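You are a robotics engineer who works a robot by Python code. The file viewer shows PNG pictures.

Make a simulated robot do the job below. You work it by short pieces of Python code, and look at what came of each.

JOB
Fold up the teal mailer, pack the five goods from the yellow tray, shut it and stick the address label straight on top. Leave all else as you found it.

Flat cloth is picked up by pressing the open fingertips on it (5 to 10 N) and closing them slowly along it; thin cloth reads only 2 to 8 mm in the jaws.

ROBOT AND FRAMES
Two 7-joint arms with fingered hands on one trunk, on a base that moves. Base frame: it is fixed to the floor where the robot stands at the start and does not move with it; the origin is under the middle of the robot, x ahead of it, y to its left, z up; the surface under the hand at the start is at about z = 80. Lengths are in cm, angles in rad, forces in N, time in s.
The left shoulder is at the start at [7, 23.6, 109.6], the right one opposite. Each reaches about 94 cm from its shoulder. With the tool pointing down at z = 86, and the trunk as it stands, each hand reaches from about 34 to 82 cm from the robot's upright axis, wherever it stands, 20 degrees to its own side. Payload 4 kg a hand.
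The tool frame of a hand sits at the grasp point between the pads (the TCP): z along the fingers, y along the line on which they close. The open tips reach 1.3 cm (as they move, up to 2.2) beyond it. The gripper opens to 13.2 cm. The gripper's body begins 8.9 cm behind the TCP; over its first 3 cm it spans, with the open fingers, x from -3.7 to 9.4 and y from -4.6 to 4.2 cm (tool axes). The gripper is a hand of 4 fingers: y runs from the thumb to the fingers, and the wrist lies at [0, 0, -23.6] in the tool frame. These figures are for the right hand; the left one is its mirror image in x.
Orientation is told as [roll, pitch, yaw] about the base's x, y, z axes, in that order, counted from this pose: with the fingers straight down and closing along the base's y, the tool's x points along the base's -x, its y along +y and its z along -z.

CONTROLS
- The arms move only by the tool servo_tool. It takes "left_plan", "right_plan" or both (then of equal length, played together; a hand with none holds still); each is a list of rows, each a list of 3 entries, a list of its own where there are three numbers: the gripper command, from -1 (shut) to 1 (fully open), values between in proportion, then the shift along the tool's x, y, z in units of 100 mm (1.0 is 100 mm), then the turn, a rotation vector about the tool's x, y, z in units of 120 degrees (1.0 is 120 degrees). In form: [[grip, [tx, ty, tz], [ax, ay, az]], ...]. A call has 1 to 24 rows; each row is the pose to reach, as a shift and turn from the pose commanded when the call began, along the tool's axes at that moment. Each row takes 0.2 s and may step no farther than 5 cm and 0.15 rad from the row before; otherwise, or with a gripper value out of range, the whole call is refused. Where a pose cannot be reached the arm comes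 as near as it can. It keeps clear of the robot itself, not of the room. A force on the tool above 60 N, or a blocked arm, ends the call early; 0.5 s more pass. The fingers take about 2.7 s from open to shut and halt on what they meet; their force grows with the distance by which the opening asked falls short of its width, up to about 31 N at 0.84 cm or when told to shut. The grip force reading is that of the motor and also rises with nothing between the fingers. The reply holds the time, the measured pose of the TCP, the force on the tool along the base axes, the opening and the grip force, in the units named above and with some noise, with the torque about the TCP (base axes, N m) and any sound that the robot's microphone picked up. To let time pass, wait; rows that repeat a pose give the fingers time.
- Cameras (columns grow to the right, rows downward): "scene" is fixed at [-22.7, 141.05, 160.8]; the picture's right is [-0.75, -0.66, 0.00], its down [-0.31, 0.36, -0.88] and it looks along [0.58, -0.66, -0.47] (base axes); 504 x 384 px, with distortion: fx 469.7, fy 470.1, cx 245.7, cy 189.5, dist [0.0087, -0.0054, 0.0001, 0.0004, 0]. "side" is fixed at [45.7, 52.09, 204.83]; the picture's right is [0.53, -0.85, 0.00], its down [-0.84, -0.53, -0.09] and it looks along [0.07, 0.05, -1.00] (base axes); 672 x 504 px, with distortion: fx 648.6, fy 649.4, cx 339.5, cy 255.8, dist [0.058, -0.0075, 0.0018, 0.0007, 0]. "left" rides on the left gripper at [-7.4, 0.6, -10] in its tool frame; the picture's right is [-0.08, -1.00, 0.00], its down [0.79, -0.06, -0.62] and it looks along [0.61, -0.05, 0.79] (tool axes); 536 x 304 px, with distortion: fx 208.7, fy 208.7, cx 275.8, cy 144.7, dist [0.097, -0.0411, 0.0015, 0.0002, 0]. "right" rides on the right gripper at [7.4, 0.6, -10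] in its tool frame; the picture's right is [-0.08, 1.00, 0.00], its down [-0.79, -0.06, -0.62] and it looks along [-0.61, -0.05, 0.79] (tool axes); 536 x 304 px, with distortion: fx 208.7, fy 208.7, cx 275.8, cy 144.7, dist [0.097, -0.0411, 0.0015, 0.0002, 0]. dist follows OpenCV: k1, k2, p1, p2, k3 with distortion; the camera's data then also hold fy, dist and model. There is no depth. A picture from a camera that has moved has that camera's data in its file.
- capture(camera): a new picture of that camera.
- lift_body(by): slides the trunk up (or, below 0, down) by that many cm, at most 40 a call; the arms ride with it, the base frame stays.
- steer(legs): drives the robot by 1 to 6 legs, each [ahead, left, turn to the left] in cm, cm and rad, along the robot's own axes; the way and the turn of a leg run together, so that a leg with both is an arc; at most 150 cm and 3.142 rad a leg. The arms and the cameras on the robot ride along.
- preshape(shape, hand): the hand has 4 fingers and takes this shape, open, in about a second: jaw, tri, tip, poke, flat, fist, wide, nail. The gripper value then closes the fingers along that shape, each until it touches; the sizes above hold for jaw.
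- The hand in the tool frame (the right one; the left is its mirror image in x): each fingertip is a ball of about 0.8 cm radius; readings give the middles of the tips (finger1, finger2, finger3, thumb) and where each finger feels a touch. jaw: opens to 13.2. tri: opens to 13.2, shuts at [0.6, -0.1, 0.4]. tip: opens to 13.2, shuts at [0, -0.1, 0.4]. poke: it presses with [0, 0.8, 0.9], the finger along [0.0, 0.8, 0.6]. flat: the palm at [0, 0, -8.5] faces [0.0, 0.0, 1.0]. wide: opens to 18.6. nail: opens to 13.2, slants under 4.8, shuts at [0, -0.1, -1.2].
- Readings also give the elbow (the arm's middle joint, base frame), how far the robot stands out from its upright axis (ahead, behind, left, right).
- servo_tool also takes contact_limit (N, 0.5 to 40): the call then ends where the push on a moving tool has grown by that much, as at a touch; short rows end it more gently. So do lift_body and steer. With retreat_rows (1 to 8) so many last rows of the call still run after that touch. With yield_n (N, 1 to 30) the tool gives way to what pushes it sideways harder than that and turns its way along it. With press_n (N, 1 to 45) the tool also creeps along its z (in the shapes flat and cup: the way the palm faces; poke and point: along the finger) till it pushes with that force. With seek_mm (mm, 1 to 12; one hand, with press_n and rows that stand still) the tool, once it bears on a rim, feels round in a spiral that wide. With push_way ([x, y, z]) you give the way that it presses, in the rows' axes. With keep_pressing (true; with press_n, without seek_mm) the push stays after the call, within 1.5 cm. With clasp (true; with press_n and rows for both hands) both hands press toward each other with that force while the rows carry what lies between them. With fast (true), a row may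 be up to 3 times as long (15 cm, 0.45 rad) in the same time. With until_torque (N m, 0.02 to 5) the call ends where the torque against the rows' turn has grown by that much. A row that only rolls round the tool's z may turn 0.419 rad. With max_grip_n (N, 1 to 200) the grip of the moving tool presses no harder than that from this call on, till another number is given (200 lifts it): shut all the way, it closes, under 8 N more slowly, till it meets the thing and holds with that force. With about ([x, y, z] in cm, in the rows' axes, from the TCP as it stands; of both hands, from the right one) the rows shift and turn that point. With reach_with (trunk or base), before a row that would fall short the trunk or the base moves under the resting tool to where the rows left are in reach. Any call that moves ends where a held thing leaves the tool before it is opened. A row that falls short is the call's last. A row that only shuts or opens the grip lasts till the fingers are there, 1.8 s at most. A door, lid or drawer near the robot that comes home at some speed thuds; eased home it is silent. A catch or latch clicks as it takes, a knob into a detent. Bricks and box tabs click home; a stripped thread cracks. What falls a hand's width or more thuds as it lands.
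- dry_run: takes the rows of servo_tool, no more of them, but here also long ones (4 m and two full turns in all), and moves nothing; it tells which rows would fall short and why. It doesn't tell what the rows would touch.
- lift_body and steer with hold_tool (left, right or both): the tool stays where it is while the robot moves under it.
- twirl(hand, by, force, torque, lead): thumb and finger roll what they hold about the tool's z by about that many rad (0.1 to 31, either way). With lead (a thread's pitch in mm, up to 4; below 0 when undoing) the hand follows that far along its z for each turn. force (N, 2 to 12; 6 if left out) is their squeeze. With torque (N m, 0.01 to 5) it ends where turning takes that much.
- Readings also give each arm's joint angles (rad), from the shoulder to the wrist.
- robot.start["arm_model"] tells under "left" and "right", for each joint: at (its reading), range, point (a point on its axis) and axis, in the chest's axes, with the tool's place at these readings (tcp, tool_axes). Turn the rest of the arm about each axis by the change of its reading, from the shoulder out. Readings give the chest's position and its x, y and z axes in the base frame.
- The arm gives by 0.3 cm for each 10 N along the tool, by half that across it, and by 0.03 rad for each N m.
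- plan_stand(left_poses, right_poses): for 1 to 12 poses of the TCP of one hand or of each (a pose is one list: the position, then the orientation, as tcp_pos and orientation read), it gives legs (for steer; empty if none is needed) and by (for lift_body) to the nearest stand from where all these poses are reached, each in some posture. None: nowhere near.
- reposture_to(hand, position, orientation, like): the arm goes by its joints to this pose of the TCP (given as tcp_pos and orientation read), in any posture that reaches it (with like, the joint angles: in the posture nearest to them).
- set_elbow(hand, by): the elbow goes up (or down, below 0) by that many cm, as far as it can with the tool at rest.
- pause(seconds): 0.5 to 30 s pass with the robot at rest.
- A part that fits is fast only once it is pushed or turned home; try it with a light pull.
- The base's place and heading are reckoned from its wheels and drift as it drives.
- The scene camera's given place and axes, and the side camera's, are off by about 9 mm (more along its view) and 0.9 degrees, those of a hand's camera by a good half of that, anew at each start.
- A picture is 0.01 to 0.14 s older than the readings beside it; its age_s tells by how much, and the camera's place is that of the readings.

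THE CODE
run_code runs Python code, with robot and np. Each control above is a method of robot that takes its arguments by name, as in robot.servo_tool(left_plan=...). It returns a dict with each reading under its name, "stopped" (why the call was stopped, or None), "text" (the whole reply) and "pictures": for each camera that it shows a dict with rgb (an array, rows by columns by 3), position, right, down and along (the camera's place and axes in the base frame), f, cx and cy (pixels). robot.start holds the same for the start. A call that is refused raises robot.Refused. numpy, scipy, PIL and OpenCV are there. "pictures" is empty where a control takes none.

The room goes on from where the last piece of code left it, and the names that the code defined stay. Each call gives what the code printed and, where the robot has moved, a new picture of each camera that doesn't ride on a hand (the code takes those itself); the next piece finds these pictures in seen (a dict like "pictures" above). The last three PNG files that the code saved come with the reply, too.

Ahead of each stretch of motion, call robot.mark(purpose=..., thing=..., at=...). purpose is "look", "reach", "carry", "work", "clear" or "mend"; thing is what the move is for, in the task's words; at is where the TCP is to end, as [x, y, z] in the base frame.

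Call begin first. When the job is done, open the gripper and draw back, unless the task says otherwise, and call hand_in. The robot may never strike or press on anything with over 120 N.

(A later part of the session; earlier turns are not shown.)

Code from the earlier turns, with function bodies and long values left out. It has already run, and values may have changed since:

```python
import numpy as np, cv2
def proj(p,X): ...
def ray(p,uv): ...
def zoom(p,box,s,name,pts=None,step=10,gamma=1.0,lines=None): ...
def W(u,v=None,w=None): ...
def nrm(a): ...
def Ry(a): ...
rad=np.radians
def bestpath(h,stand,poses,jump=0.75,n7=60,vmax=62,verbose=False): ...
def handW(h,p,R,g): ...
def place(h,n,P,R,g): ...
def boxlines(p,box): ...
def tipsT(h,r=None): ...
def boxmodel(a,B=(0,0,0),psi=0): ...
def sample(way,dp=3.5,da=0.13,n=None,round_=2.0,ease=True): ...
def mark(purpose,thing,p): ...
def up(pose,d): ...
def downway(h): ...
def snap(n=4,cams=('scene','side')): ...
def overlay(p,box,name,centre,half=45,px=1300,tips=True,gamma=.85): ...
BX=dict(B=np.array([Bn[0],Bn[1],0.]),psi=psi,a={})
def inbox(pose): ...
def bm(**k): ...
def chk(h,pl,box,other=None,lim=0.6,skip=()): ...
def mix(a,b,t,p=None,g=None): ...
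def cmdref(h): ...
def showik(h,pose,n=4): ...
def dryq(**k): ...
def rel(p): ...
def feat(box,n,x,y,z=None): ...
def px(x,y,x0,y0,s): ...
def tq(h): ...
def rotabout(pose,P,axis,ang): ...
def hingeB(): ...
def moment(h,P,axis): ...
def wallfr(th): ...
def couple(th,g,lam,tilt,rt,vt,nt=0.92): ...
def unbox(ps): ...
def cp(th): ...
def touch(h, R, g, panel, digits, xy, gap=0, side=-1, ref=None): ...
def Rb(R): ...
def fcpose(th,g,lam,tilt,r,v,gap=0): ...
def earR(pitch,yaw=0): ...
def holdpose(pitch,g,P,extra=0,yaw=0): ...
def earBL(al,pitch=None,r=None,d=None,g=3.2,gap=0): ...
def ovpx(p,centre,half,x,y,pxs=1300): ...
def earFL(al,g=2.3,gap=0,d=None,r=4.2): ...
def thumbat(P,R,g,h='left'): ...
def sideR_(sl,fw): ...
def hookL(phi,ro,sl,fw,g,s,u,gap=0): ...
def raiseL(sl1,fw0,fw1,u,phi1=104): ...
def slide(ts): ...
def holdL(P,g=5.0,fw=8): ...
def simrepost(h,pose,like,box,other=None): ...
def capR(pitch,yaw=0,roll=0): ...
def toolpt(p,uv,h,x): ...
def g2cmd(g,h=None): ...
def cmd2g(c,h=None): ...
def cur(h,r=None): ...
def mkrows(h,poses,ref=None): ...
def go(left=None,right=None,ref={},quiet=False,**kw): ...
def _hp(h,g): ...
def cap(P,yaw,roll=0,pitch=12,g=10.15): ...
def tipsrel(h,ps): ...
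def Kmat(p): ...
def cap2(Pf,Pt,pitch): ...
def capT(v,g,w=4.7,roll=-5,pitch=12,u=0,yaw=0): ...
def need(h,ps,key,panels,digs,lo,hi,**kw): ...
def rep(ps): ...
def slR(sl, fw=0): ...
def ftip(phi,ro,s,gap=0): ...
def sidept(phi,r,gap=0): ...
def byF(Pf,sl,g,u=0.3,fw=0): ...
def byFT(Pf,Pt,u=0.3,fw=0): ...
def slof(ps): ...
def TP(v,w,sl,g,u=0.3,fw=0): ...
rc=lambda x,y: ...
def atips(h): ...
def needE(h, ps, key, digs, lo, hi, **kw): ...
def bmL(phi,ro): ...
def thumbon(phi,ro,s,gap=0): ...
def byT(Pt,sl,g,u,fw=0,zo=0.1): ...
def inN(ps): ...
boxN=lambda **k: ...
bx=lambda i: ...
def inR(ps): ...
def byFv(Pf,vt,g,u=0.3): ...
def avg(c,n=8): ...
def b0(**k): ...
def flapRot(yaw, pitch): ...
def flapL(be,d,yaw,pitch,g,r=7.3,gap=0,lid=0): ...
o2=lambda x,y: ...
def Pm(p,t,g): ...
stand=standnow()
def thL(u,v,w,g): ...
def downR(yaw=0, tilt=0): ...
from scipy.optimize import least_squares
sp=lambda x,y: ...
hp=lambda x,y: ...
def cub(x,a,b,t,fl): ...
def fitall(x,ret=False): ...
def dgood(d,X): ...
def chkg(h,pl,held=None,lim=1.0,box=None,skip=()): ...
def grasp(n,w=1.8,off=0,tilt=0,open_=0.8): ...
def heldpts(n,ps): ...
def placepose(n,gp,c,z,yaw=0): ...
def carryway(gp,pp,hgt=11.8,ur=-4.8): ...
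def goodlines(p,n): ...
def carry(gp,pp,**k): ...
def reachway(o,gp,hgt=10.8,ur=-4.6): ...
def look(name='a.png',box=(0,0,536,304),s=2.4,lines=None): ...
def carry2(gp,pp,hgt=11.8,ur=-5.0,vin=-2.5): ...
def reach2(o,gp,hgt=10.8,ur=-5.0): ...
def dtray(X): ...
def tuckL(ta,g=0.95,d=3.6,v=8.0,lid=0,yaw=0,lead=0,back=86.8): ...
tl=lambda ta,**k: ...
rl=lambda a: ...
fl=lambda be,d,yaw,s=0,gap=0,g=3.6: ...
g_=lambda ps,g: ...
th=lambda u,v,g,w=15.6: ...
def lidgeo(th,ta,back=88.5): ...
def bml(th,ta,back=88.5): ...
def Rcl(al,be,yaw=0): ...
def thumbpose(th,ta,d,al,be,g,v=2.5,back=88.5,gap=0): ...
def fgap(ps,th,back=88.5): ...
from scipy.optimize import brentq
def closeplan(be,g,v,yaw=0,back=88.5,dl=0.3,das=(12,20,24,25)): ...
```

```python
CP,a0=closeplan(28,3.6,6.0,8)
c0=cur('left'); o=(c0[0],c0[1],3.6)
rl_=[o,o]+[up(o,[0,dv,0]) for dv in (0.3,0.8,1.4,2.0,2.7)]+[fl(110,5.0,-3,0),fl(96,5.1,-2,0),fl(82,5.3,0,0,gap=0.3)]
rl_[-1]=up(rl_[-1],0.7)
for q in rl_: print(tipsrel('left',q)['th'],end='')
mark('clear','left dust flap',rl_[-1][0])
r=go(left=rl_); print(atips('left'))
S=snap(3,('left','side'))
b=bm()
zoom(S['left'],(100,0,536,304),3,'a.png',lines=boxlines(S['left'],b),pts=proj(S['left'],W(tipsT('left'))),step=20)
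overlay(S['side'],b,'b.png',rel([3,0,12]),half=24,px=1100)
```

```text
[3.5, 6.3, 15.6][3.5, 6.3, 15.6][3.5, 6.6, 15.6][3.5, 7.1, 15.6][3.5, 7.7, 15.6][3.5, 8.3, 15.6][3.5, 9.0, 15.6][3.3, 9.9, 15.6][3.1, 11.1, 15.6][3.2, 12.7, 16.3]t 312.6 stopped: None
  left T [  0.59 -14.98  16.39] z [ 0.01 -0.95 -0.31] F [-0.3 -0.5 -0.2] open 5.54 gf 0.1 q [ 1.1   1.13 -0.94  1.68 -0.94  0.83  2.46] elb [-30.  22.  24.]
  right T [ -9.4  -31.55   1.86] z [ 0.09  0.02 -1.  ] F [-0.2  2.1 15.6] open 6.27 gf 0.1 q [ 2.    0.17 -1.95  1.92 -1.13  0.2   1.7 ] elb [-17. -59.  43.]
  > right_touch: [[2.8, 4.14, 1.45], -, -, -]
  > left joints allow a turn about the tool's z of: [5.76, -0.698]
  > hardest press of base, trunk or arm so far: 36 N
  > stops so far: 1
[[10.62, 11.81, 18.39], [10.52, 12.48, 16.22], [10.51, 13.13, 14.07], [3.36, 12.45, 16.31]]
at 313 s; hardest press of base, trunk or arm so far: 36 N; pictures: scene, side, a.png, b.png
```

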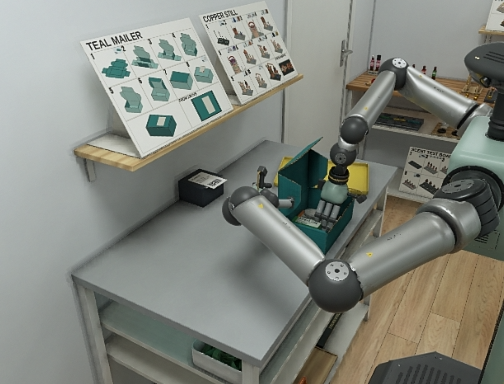

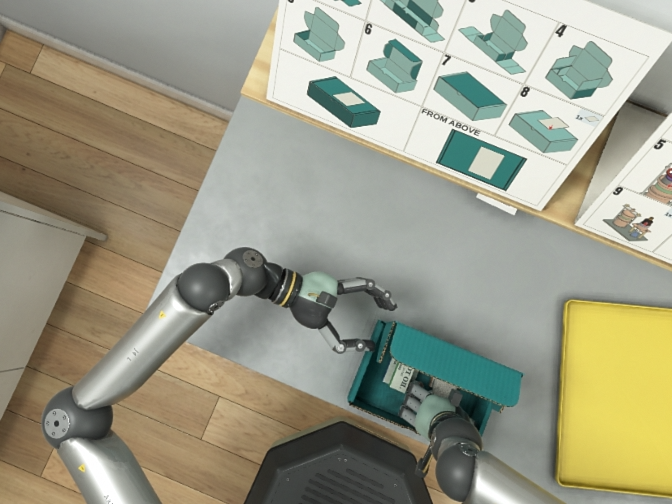

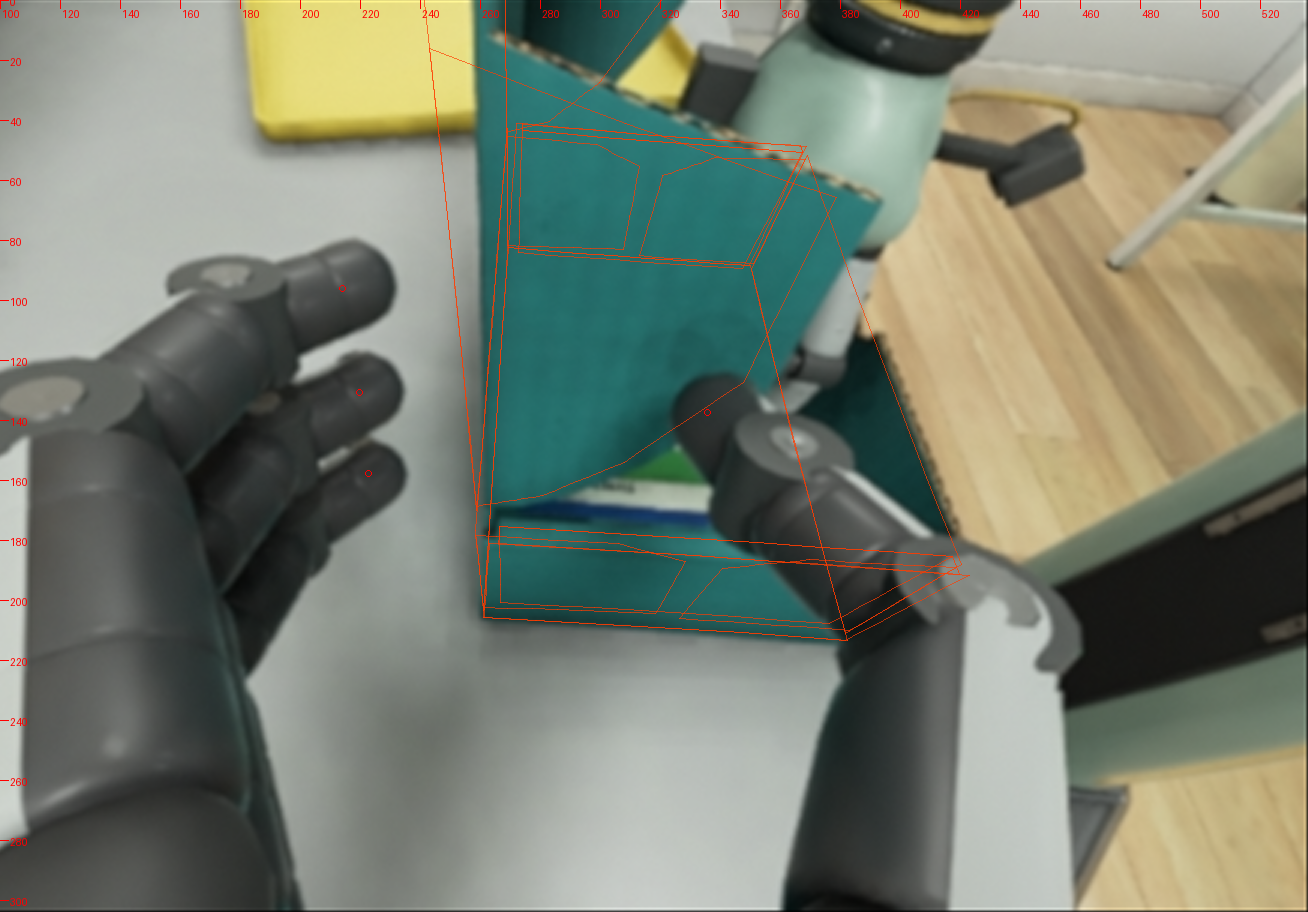

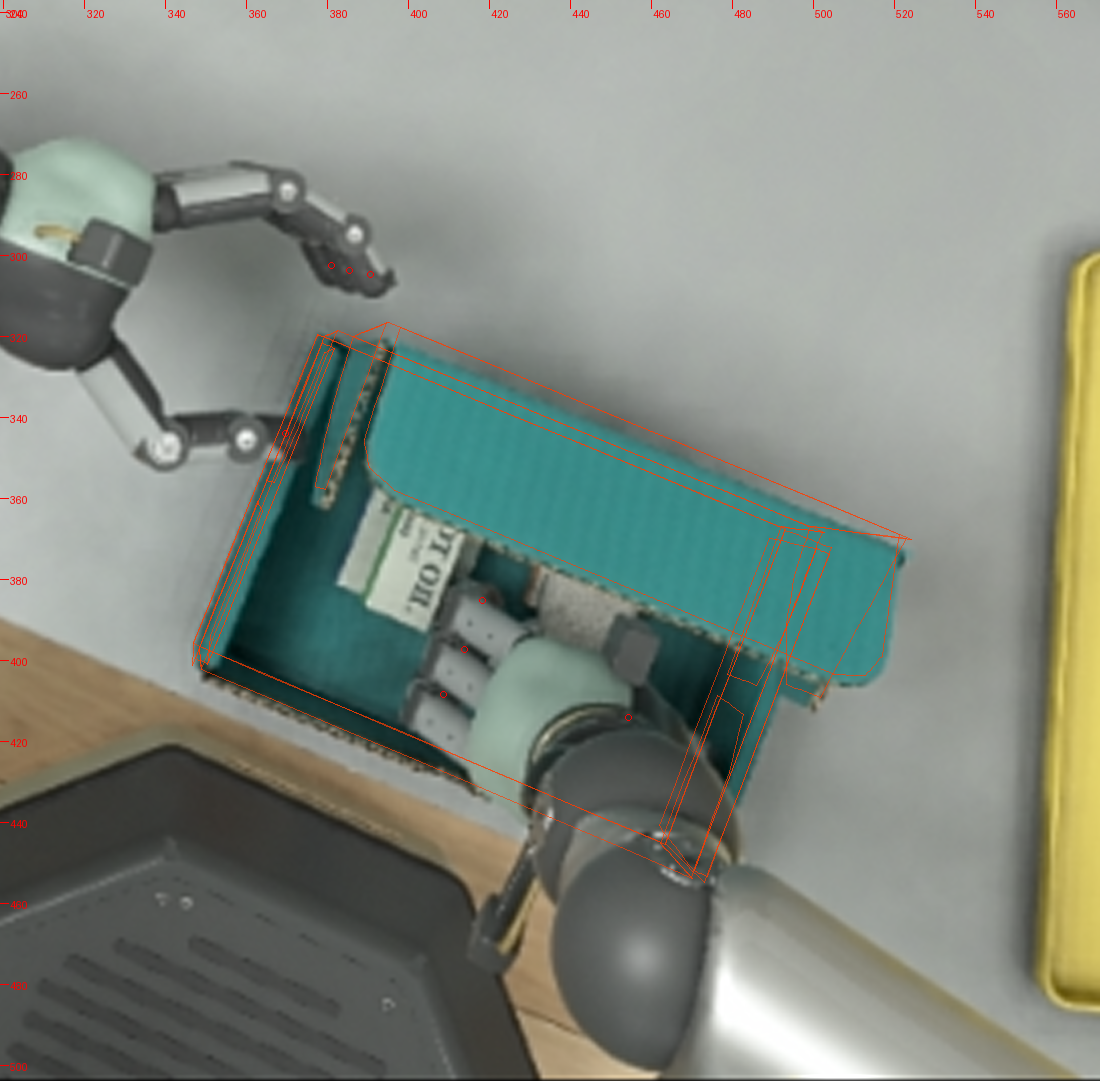

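```python
BX['a'].update(dustL=94,back=87.5,lid=1.2)
cr=cur('right'); ref=cmdref('right')
HD=inR(place('left','fm',[0,12.05,8.06+0.78+0.5],slR(48),4.0))
wayR=[cr,up(cr,[0,.25,2.0]),(rel([-4.4,-4.2,10.0]),downR(0,4),4.0),(rel([-5.0,-9,11.5]),downR(0,0),4.0),mix((cr[0],downR(0,0),4.0),HD,.6,p=rel([-4,-16.5,10.2])),up(HD,[-.3,-.3,1.3]),HD]
plR=sample(wayR,dp=3.6,da=.13,round_=2.2)
G0=lidgeo(-1.3,56,87.5); P=G0['C']+5.2*G0['t']+(0.91+0.9)*G0['n']
S0=up(inbox(place('left','th',[P[0],6.0,P[1]],Ry(rad(8))@flapRot(8,28),3.6)),0.15); print(tipsrel('left',S0))
cl=cur('left')
wayL=[cl,mix(cl,S0,.7,p=rel([8.3,14.0,26.5])),up(S0,[0.2,4,1.0]),S0]
n_=len(plR); plL=sample(wayL,n=n_,round_=2.5)
chkg('right',plR[1:],lim=0.8); chk('left',plL,bm(),other=lambda i:handW('right',*plR[i]),lim=1.2)
print(dryq(left=plL,right=plR))
for q in plR: print(unbox(q)[0].round(1),end='')
```

```text
{'fc': [12.6, 3.8, 28.3], 'fm': [12.5, 4.9, 26.3], 'fo': [12.3, 6.0, 24.3], 'th': [5.2, 6.0, 27.4]}
  goods: []
right 11 rows; near: [(0.5, 10, 'fcT', 'sideR'), (0.5, 10, 'fcT', 'spineR'), (0.5, 10, 'fmT', 'sideR'), (0.5, 10, 'fmT', 'spineR'), (0.5, 10, 'foT', 'sideR'), (0.5, 10, 'foT', 'spineR'), (0.6, 10, 'fcT', 'innerR'), (0.6, 10, 'fmT', 'innerR'), (0.6, 10, 'foT', 'innerR'), (0.7, 0, 'fc', 'front')]
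left 12 rows; near: [(1.0, 11, 'thT', 'tuck'), (1.1, 11, 'th', 'tuck')]
every row is in reach
[-3.  -3.6  3.5][-3.7 -3.8  6.8][-4.4 -4.9  9.8][-4.8 -7.9 11.1][ -4.8 -10.3  11.3][ -4.6 -12.2  11. ][ -4.3 -14.   10.6][ -4.  -15.7  10.3][ -3.2 -16.2   9.7][ -1.9 -15.9   8.9][ -0.6 -15.4   7.9][  0.  -15.1   6.7]
at 313 s; hardest press of base, trunk or arm so far: 36 N; pictures: scene, side
```

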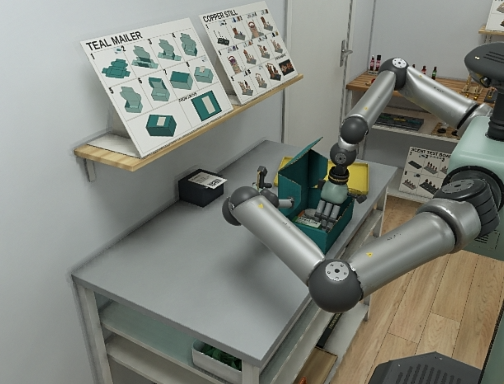

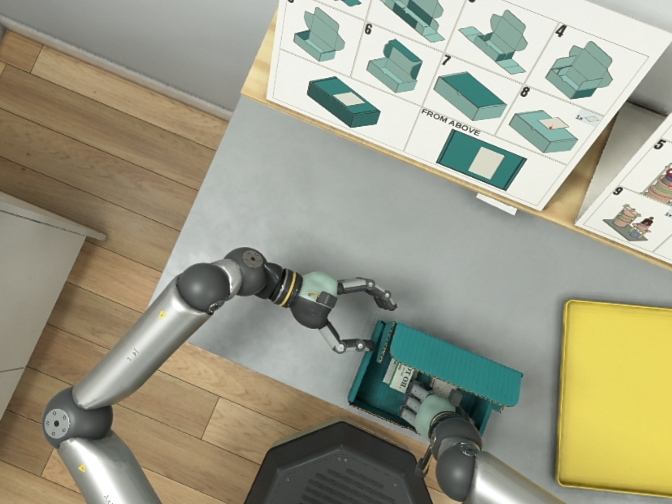

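```python
mark('reach','teal mailer (side wall and lid)',S0[0])
r=go(left=plL,right=plR,ref={'right':ref}); print(atips('left'),atips('right'))
S=snap(3,('left','side','right'))
b=bm()
zoom(S['left'],(100,0,536,304),3,'a.png',lines=boxlines(S['left'],b),pts=proj(S['left'],W(tipsT('left'))),step=20)
overlay(S['side'],b,'b.png',rel([3,0,12]),half=24,px=1100)
zoom(S['right'],(100,0,536,304),3,'c.png',lines=boxlines(S['right'],b),pts=proj(S['right'],W(tipsT('right'))),step=20)
```

```text
t 316.3 stopped: None
  left T [  2.56 -22.08  27.07] z [-0.19 -0.87 -0.45] F [ 0.3 -0.1  0.6] open 5.54 gf 0.1 q [ 1.74  0.82 -1.39  1.41 -1.17  1.    2.56] elb [-21.  15.  34.]
  right T [ -6.49 -42.96   6.7 ] z [ 0.    0.73 -0.69] F [-0.6  0.5  0.8] open 6.27 gf 0.1 q [ 1.84  1.02 -1.95  1.98 -0.66  0.52  1.11] elb [-30. -83.  34.]
  > left joints allow a turn about the tool's z of: [6.283, -0.524]
  > right joints allow a turn about the tool's z of: [1.92, -4.189]
  > hardest press of base, trunk or arm so far: 36 N
  > stops so far: 1
[[12.55, 3.83, 28.37], [12.34, 4.89, 26.36], [12.19, 5.91, 24.37], [5.33, 5.93, 27.43]] [[-2.53, -12.02, 9.2], [-0.23, -12.1, 9.22], [2.12, -12.0, 9.3], [-0.05, -17.73, 3.46]]
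at 316 s; hardest press of base, trunk or arm so far: 36 N; pictures: scene, side, a.png, b.png, c.png
```

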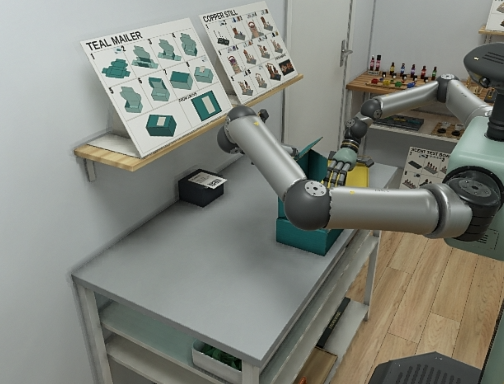

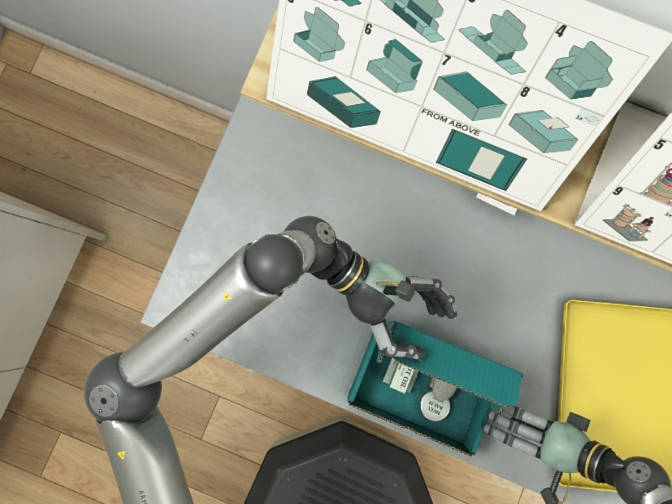

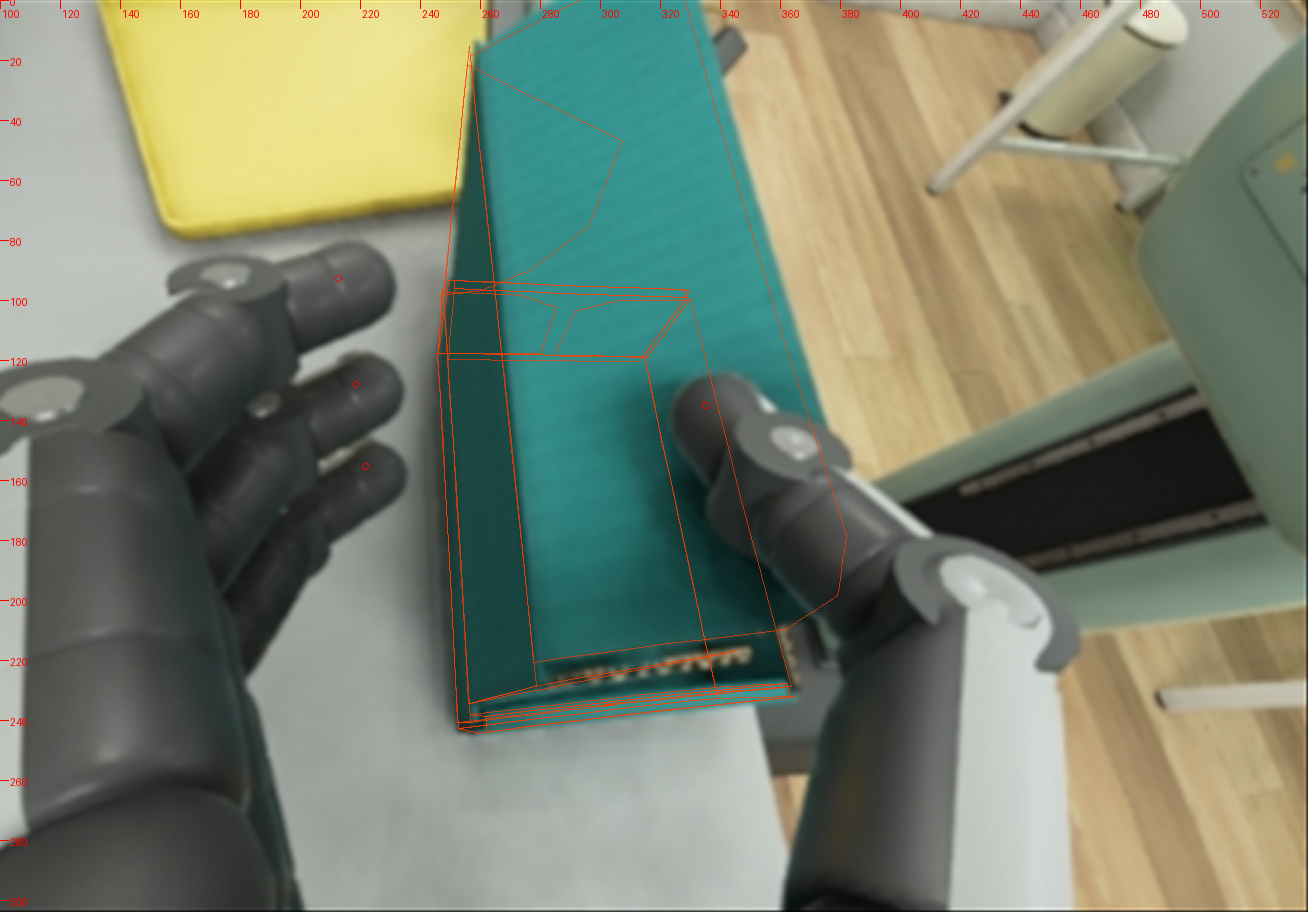

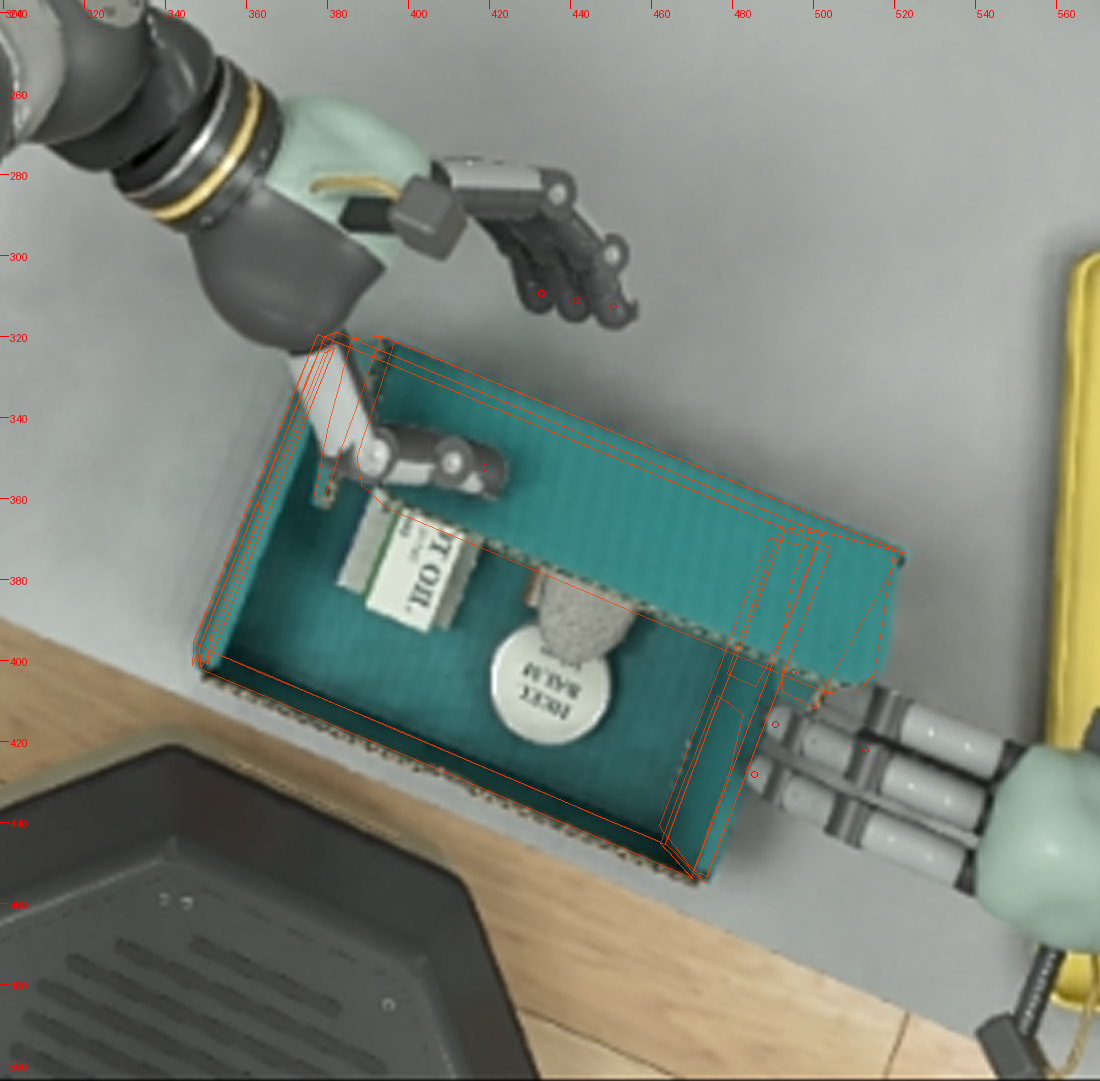

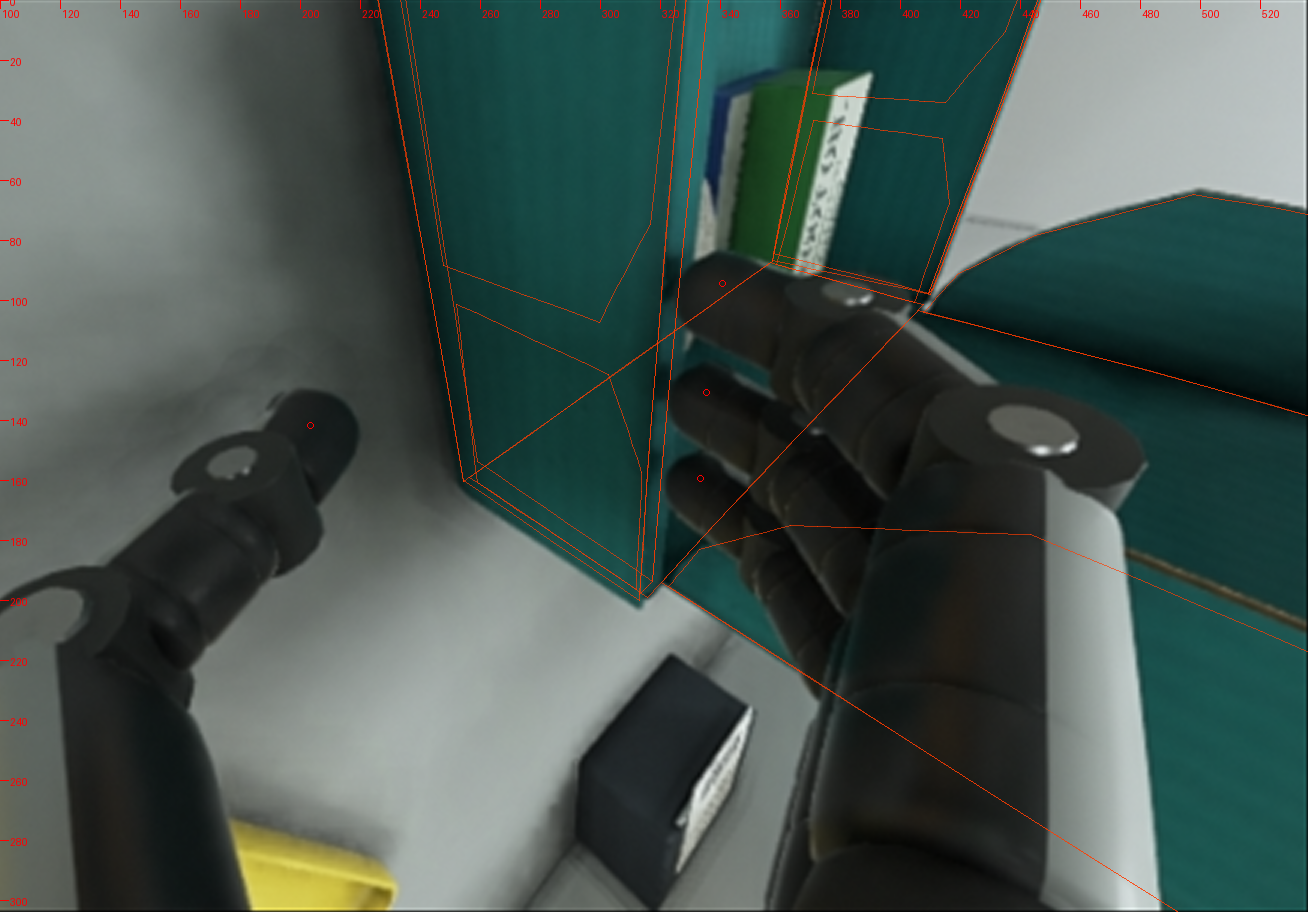

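```python
c0=cur('right'); q=up(c0,[0,.12,-0.3]); mark('work','teal mailer (hold it down)',q[0])
r=go(right=[q,q,q,q],press_n=20,push_way=downway('right'),keep_pressing=True); print(atips('right'))
S=snap(2,('right',))
zoom(S['right'],(230,40,450,240),5,'c.png',lines=boxlines(S['right'],b),pts=proj(S['right'],W(tipsT('right'))),step=20)
```

```text
t 317.6 stopped: None
  left T [  2.55 -21.99  27.03] z [-0.19 -0.87 -0.45] F [-0.7 -0.3 -1.4] open 5.54 gf 0.0 q [ 1.74  0.82 -1.39  1.4  -1.17  1.    2.56] elb [-20.  15.  34.]
  right T [ -6.43 -42.9    5.72] z [ 0.01  0.75 -0.67] F [-3.  -4.2 16.2] open 6.61 gf 0.1 q [ 1.81  1.02 -1.96  1.97 -0.63  0.52  1.08] elb [-30. -83.  33.]
  > left_mean force: [-0.17, -0.02, 0.31]
  > right_mean force: [-0.18, -4.33, 12.85]
  > right_touch: [[2.39, 4.13, 1.02], [0.04, 4.06, 0.97], [-2.25, 4.0, 1.0], -]
  > right joints allow a turn about the tool's z of: [1.92, -4.189]
  > hardest press of base, trunk or arm so far: 36 N
  > stops so far: 1
[[-2.43, -11.82, 8.6], [-0.2, -11.73, 8.57], [2.16, -11.79, 8.65], [0.06, -17.6, 2.41]]
at 318 s; hardest press of base, trunk or arm so far: 36 N; pictures: scene, side, c.png
```

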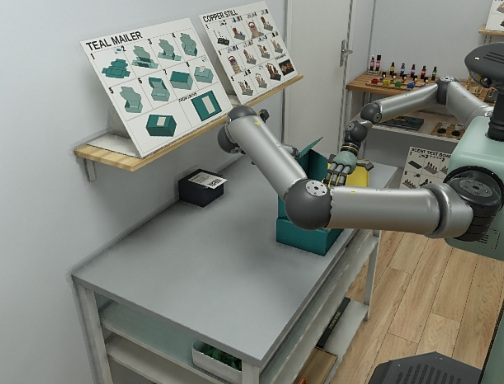

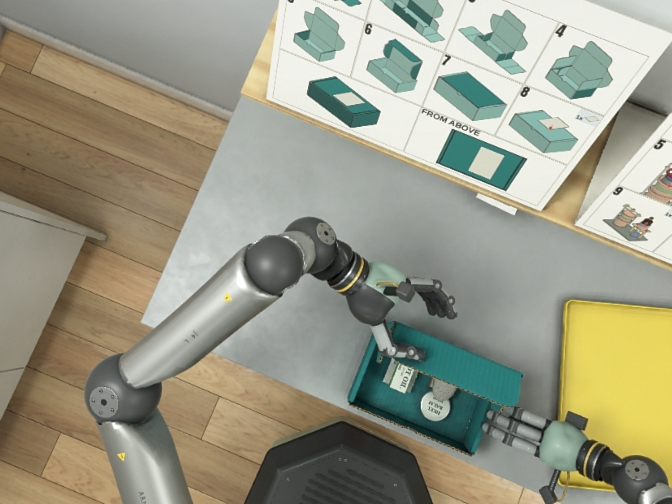

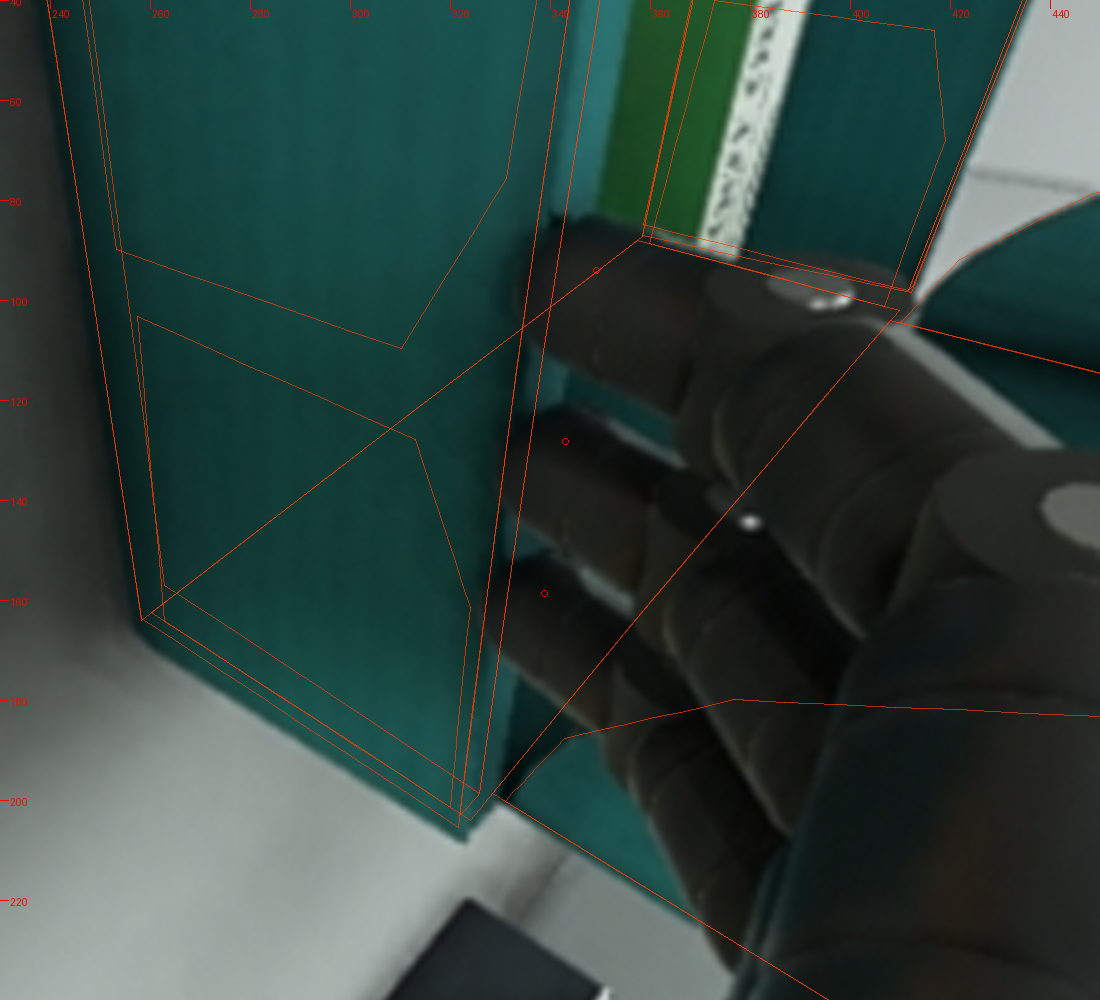

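```python
G0=lidgeo(-1.3,56,87.5); P=G0['C']+5.25*G0['t']+0.91*G0['n']
S1=up(inbox(place('left','th',[P[0],6.0,P[1]],Ry(rad(8))@flapRot(8,28),3.6)),0.15)
pl=sample([cur('left'),S1]+[o[3] for o in CP[1:5]],dp=1.6,da=.1,round_=0.6)
print(len(pl),dryq(left=pl))
mark('work','lid of the teal mailer',pl[-1][0])
r=go(left=pl,contact_limit=12); print(atips('left'),tipsrel('left',pl[-1]))
S=snap(3,('left','side','right','scene'))
b=bml(45,97)
zoom(S['left'],(100,0,536,304),3,'a.png',lines=boxlines(S['left'],b),pts=proj(S['left'],W(tipsT('left'))),step=20)
overlay(S['side'],b,'b.png',rel([0,0,10]),half=22,px=1100)
zoom(S['right'],(200,0,536,304),3,'c.png',lines=boxlines(S['right'],b),pts=proj(S['right'],W(tipsT('right'))),step=20)
```

```text
11 every row is in reach
t 324.3 stopped: None
  left T [ -9.21 -22.06  17.3 ] z [ 0.05 -0.87 -0.48] F [-1.5  0.7  3.2] open 5.58 gf 0.2 q [ 1.35  1.28 -1.21  2.19 -0.72  0.52  2.47] elb [-33.  25.  28.]
  right T [ -6.42 -42.91   6.01] z [ 0.01  0.75 -0.66] F [-1.1 -1.3 20.7] open 6.39 gf 0.0 q [ 1.8   1.02 -1.95  1.96 -0.62  0.52  1.08] elb [-30. -83.  34.]
  > left_touch: [-, -, -, [0.58, -3.32, 0.64]]
  > right_touch: [[2.44, 3.93, 1.19], [0.12, 3.78, 1.14], [-2.32, 3.72, 0.97], -]
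  > left joints allow a turn about the tool's z of: [5.411, -0.524]
  > hardest press of base, trunk or arm so far: 36 N
  > stops so far: 1
[[-0.26, 3.88, 20.16], [0.5, 4.93, 18.28], [1.33, 5.93, 16.45], [-6.28, 6.05, 15.85]] {'fc': [-0.0, 3.8, 20.0], 'fm': [0.8, 4.9, 18.1], 'fo': [1.7, 6.0, 16.3], 'th': [-6.0, 6.0, 15.6]}
at 324 s; hardest press of base, trunk or arm so far: 36 N; pictures: scene, side, a.png, b.png, c.png
```

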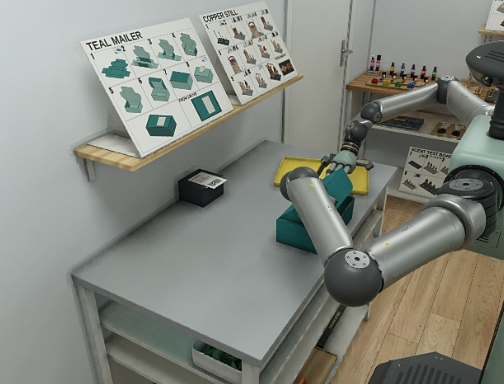

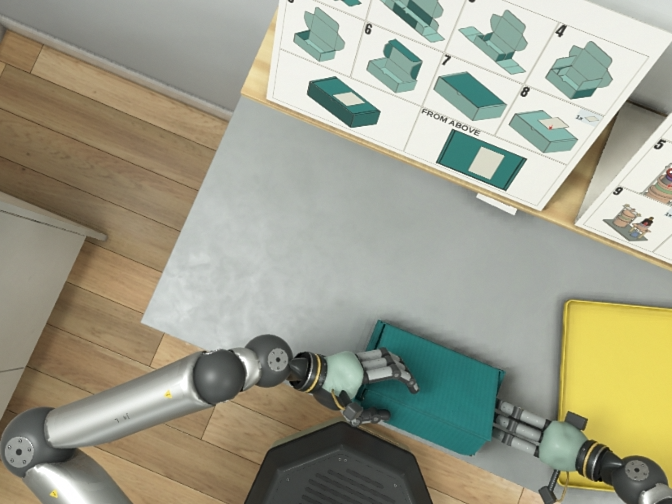

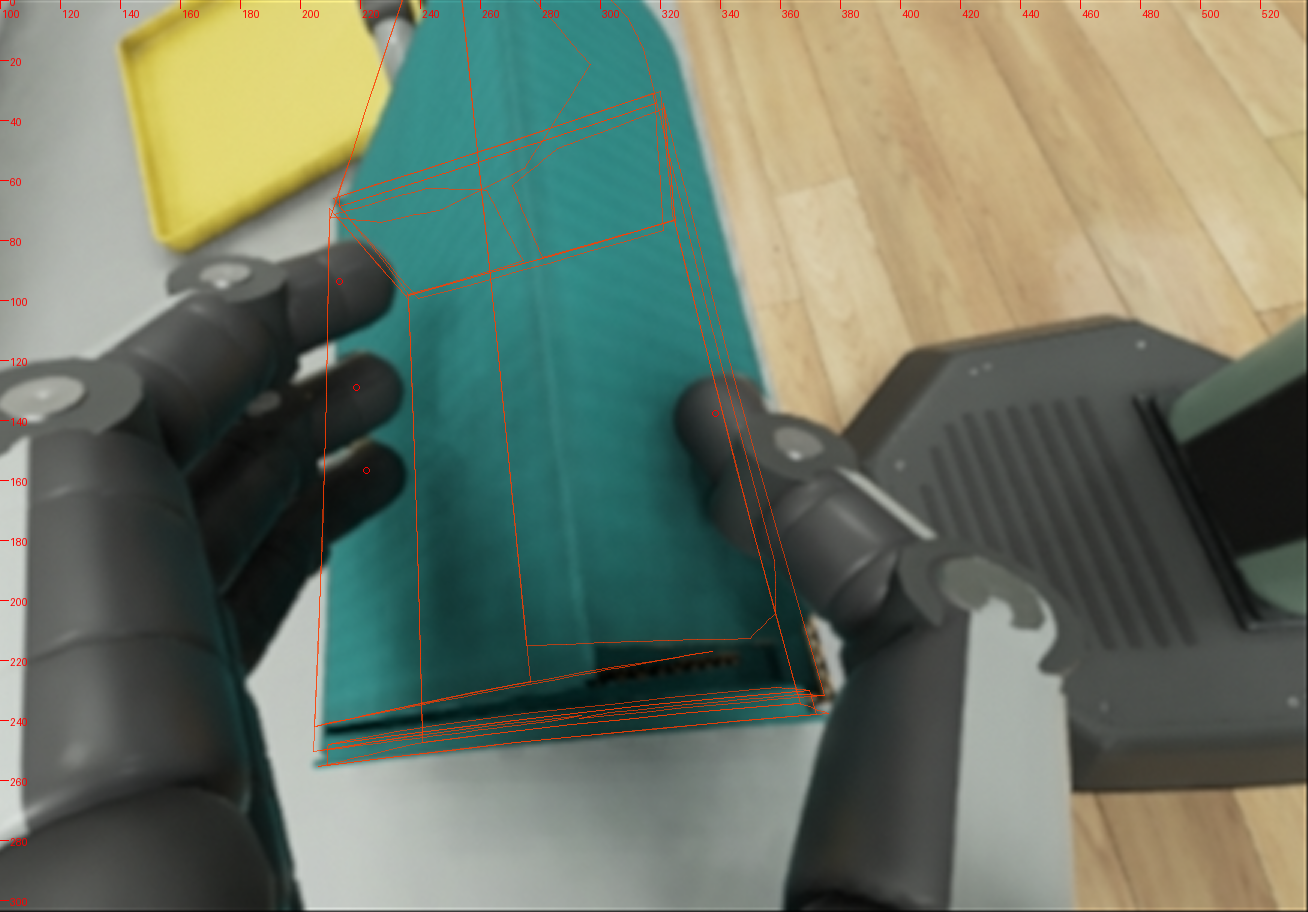

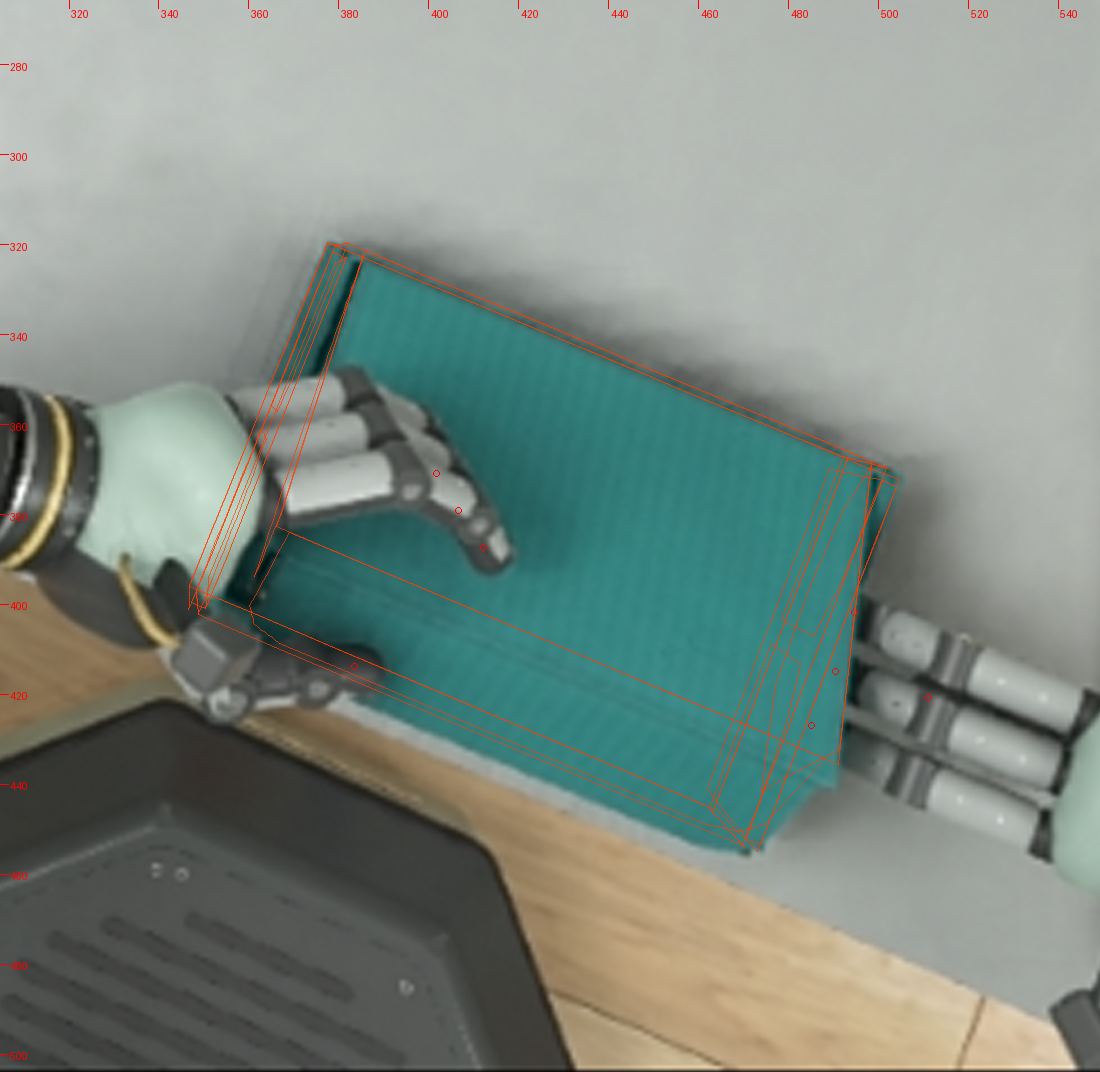

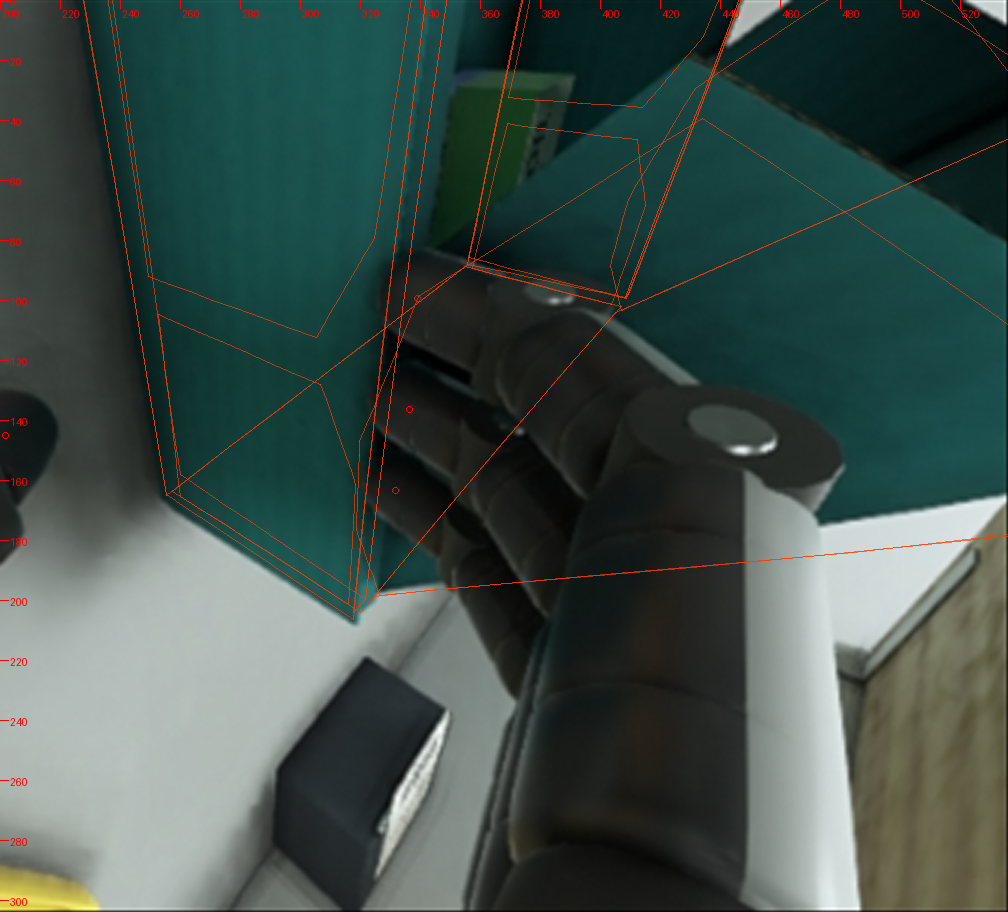

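```python
def fitedges(obs,a,free,pri={},B=None,psi=None):
    B=BX['B'] if B is None else B; psi=BX['psi'] if psi is None else psi
    x0=np.array([{'u':B[0],'v':B[1],'psi':np.degrees(psi)}.get(k,a.get(k,0)) for k in free],float)
    def un(x):
        d=dict(zip(free,x)); aa=dict(a); aa.update({k:v for k,v in d.items() if k not in('u','v','psi')})
        return aa,np.array([d.get('u',B[0]),d.get('v',B[1]),0]),rad(d['psi']) if 'psi' in d else psi
    def res(x):
        b=boxmodel(*un(x)); out=[]
        for p,n,p0,p1,z,uv in obs:
            if p1 is None: out+=list(proj(p,W(feat(b,n,*p0,z)))[0]-uv); continue
            X0,X1=W(feat(b,n,*p0,z)),W(feat(b,n,*p1,z)); d=ray(p,uv)[0]; nn=nrm(np.cross(X0-p['position'],X1-p['position'])); out.append(d@nn*p['f'])
        return np.r_[out,[(x[i]-x0[i])/pri.get(k,30) for i,k in enumerate(free)]]
    s=least_squares(res,x0,loss='soft_l1'); print({k:round(float(v),2) for k,v in zip(free,s.x)},s.fun.round(1)); return un(s.x)
lp=lambda x,y:np.array([100+x/3,y/3]); rp=lambda x,y:np.array([200+x/3,y/3])
L_,R_=S['left'],S['right']
obs=[(L_,'tuck',(37.55,-8),(37.55,8),0.05,lp(690,100)),(L_,'tuck',(37.55,-8),(37.55,8),0.05,lp(762,370)),
     (L_,'tuck',(30.37,-8),(30.37,8),0.0,lp(585,640)),(L_,'tuck',(30.37,-8),(30.37,8),0.0,lp(520,150)),
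     (L_,'lid',(15.55,-8),(15.55,8),0.0,lp(329,600)),(L_,'lid',(15.55,-8),(15.55,8),0.0,lp(338,220)),
     (R_,'dustR',(27.3,-17.56),None,0.1,rp(692,57))]
a=dict(BX['a']); a.update(lid=48,tuck=95,back=89)
aa,_,_=fitedges(obs,a,['back','lid','tuck','dustR'],pri={'back':1.5,'dustR':2})
def state(aa):
    th=aa['back']+aa['lid']-90; G_=lidgeo(th,aa['tuck'],aa['back']); X=np.array(atips('left')[3])[[0,2]]-[0,0.15]-G_['C']
    tip=G_['C']+7.18*G_['t']+0.11*G_['n']; print('theta',round(th,1),'tau',round(aa['tuck'],1),'back',round(aa['back'],1),'d',round(X@G_['t'],2),'off',round(X@G_['n'],2),'tip',tip.round(2),'fing',fgap(cur('left'),th,aa['back'])[2])
state(aa)
b=boxmodel(aa,BX['B'],BX['psi'])
zoom(S['left'],(100,0,536,304),3,'a.png',lines=boxlines(S['left'],b),pts=proj(S['left'],W(tipsT('left'))),step=20)
overlay(S['side'],b,'b.png',rel([0,0,10]),half=22,px=1100)
overlay(S['scene'],b,'c.png',rel([0,0,10]),half=20,px=1000)
```

```text
{'back': 92.57, 'lid': 43.95, 'tuck': 94.62, 'dustR': 93.4} [-0.5  0.4  0.8  0.2  0.5 -0.2  0.3  1.6  2.4 -0.1 -0.   0.2]
theta 46.5 tau 94.6 back 92.6 d 3.71 off 0.77 tip [-7.94 12.58] fing (4.7, 1.08)
at 324 s; hardest press of base, trunk or arm so far: 36 N; pictures: a.png, b.png, c.png
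```

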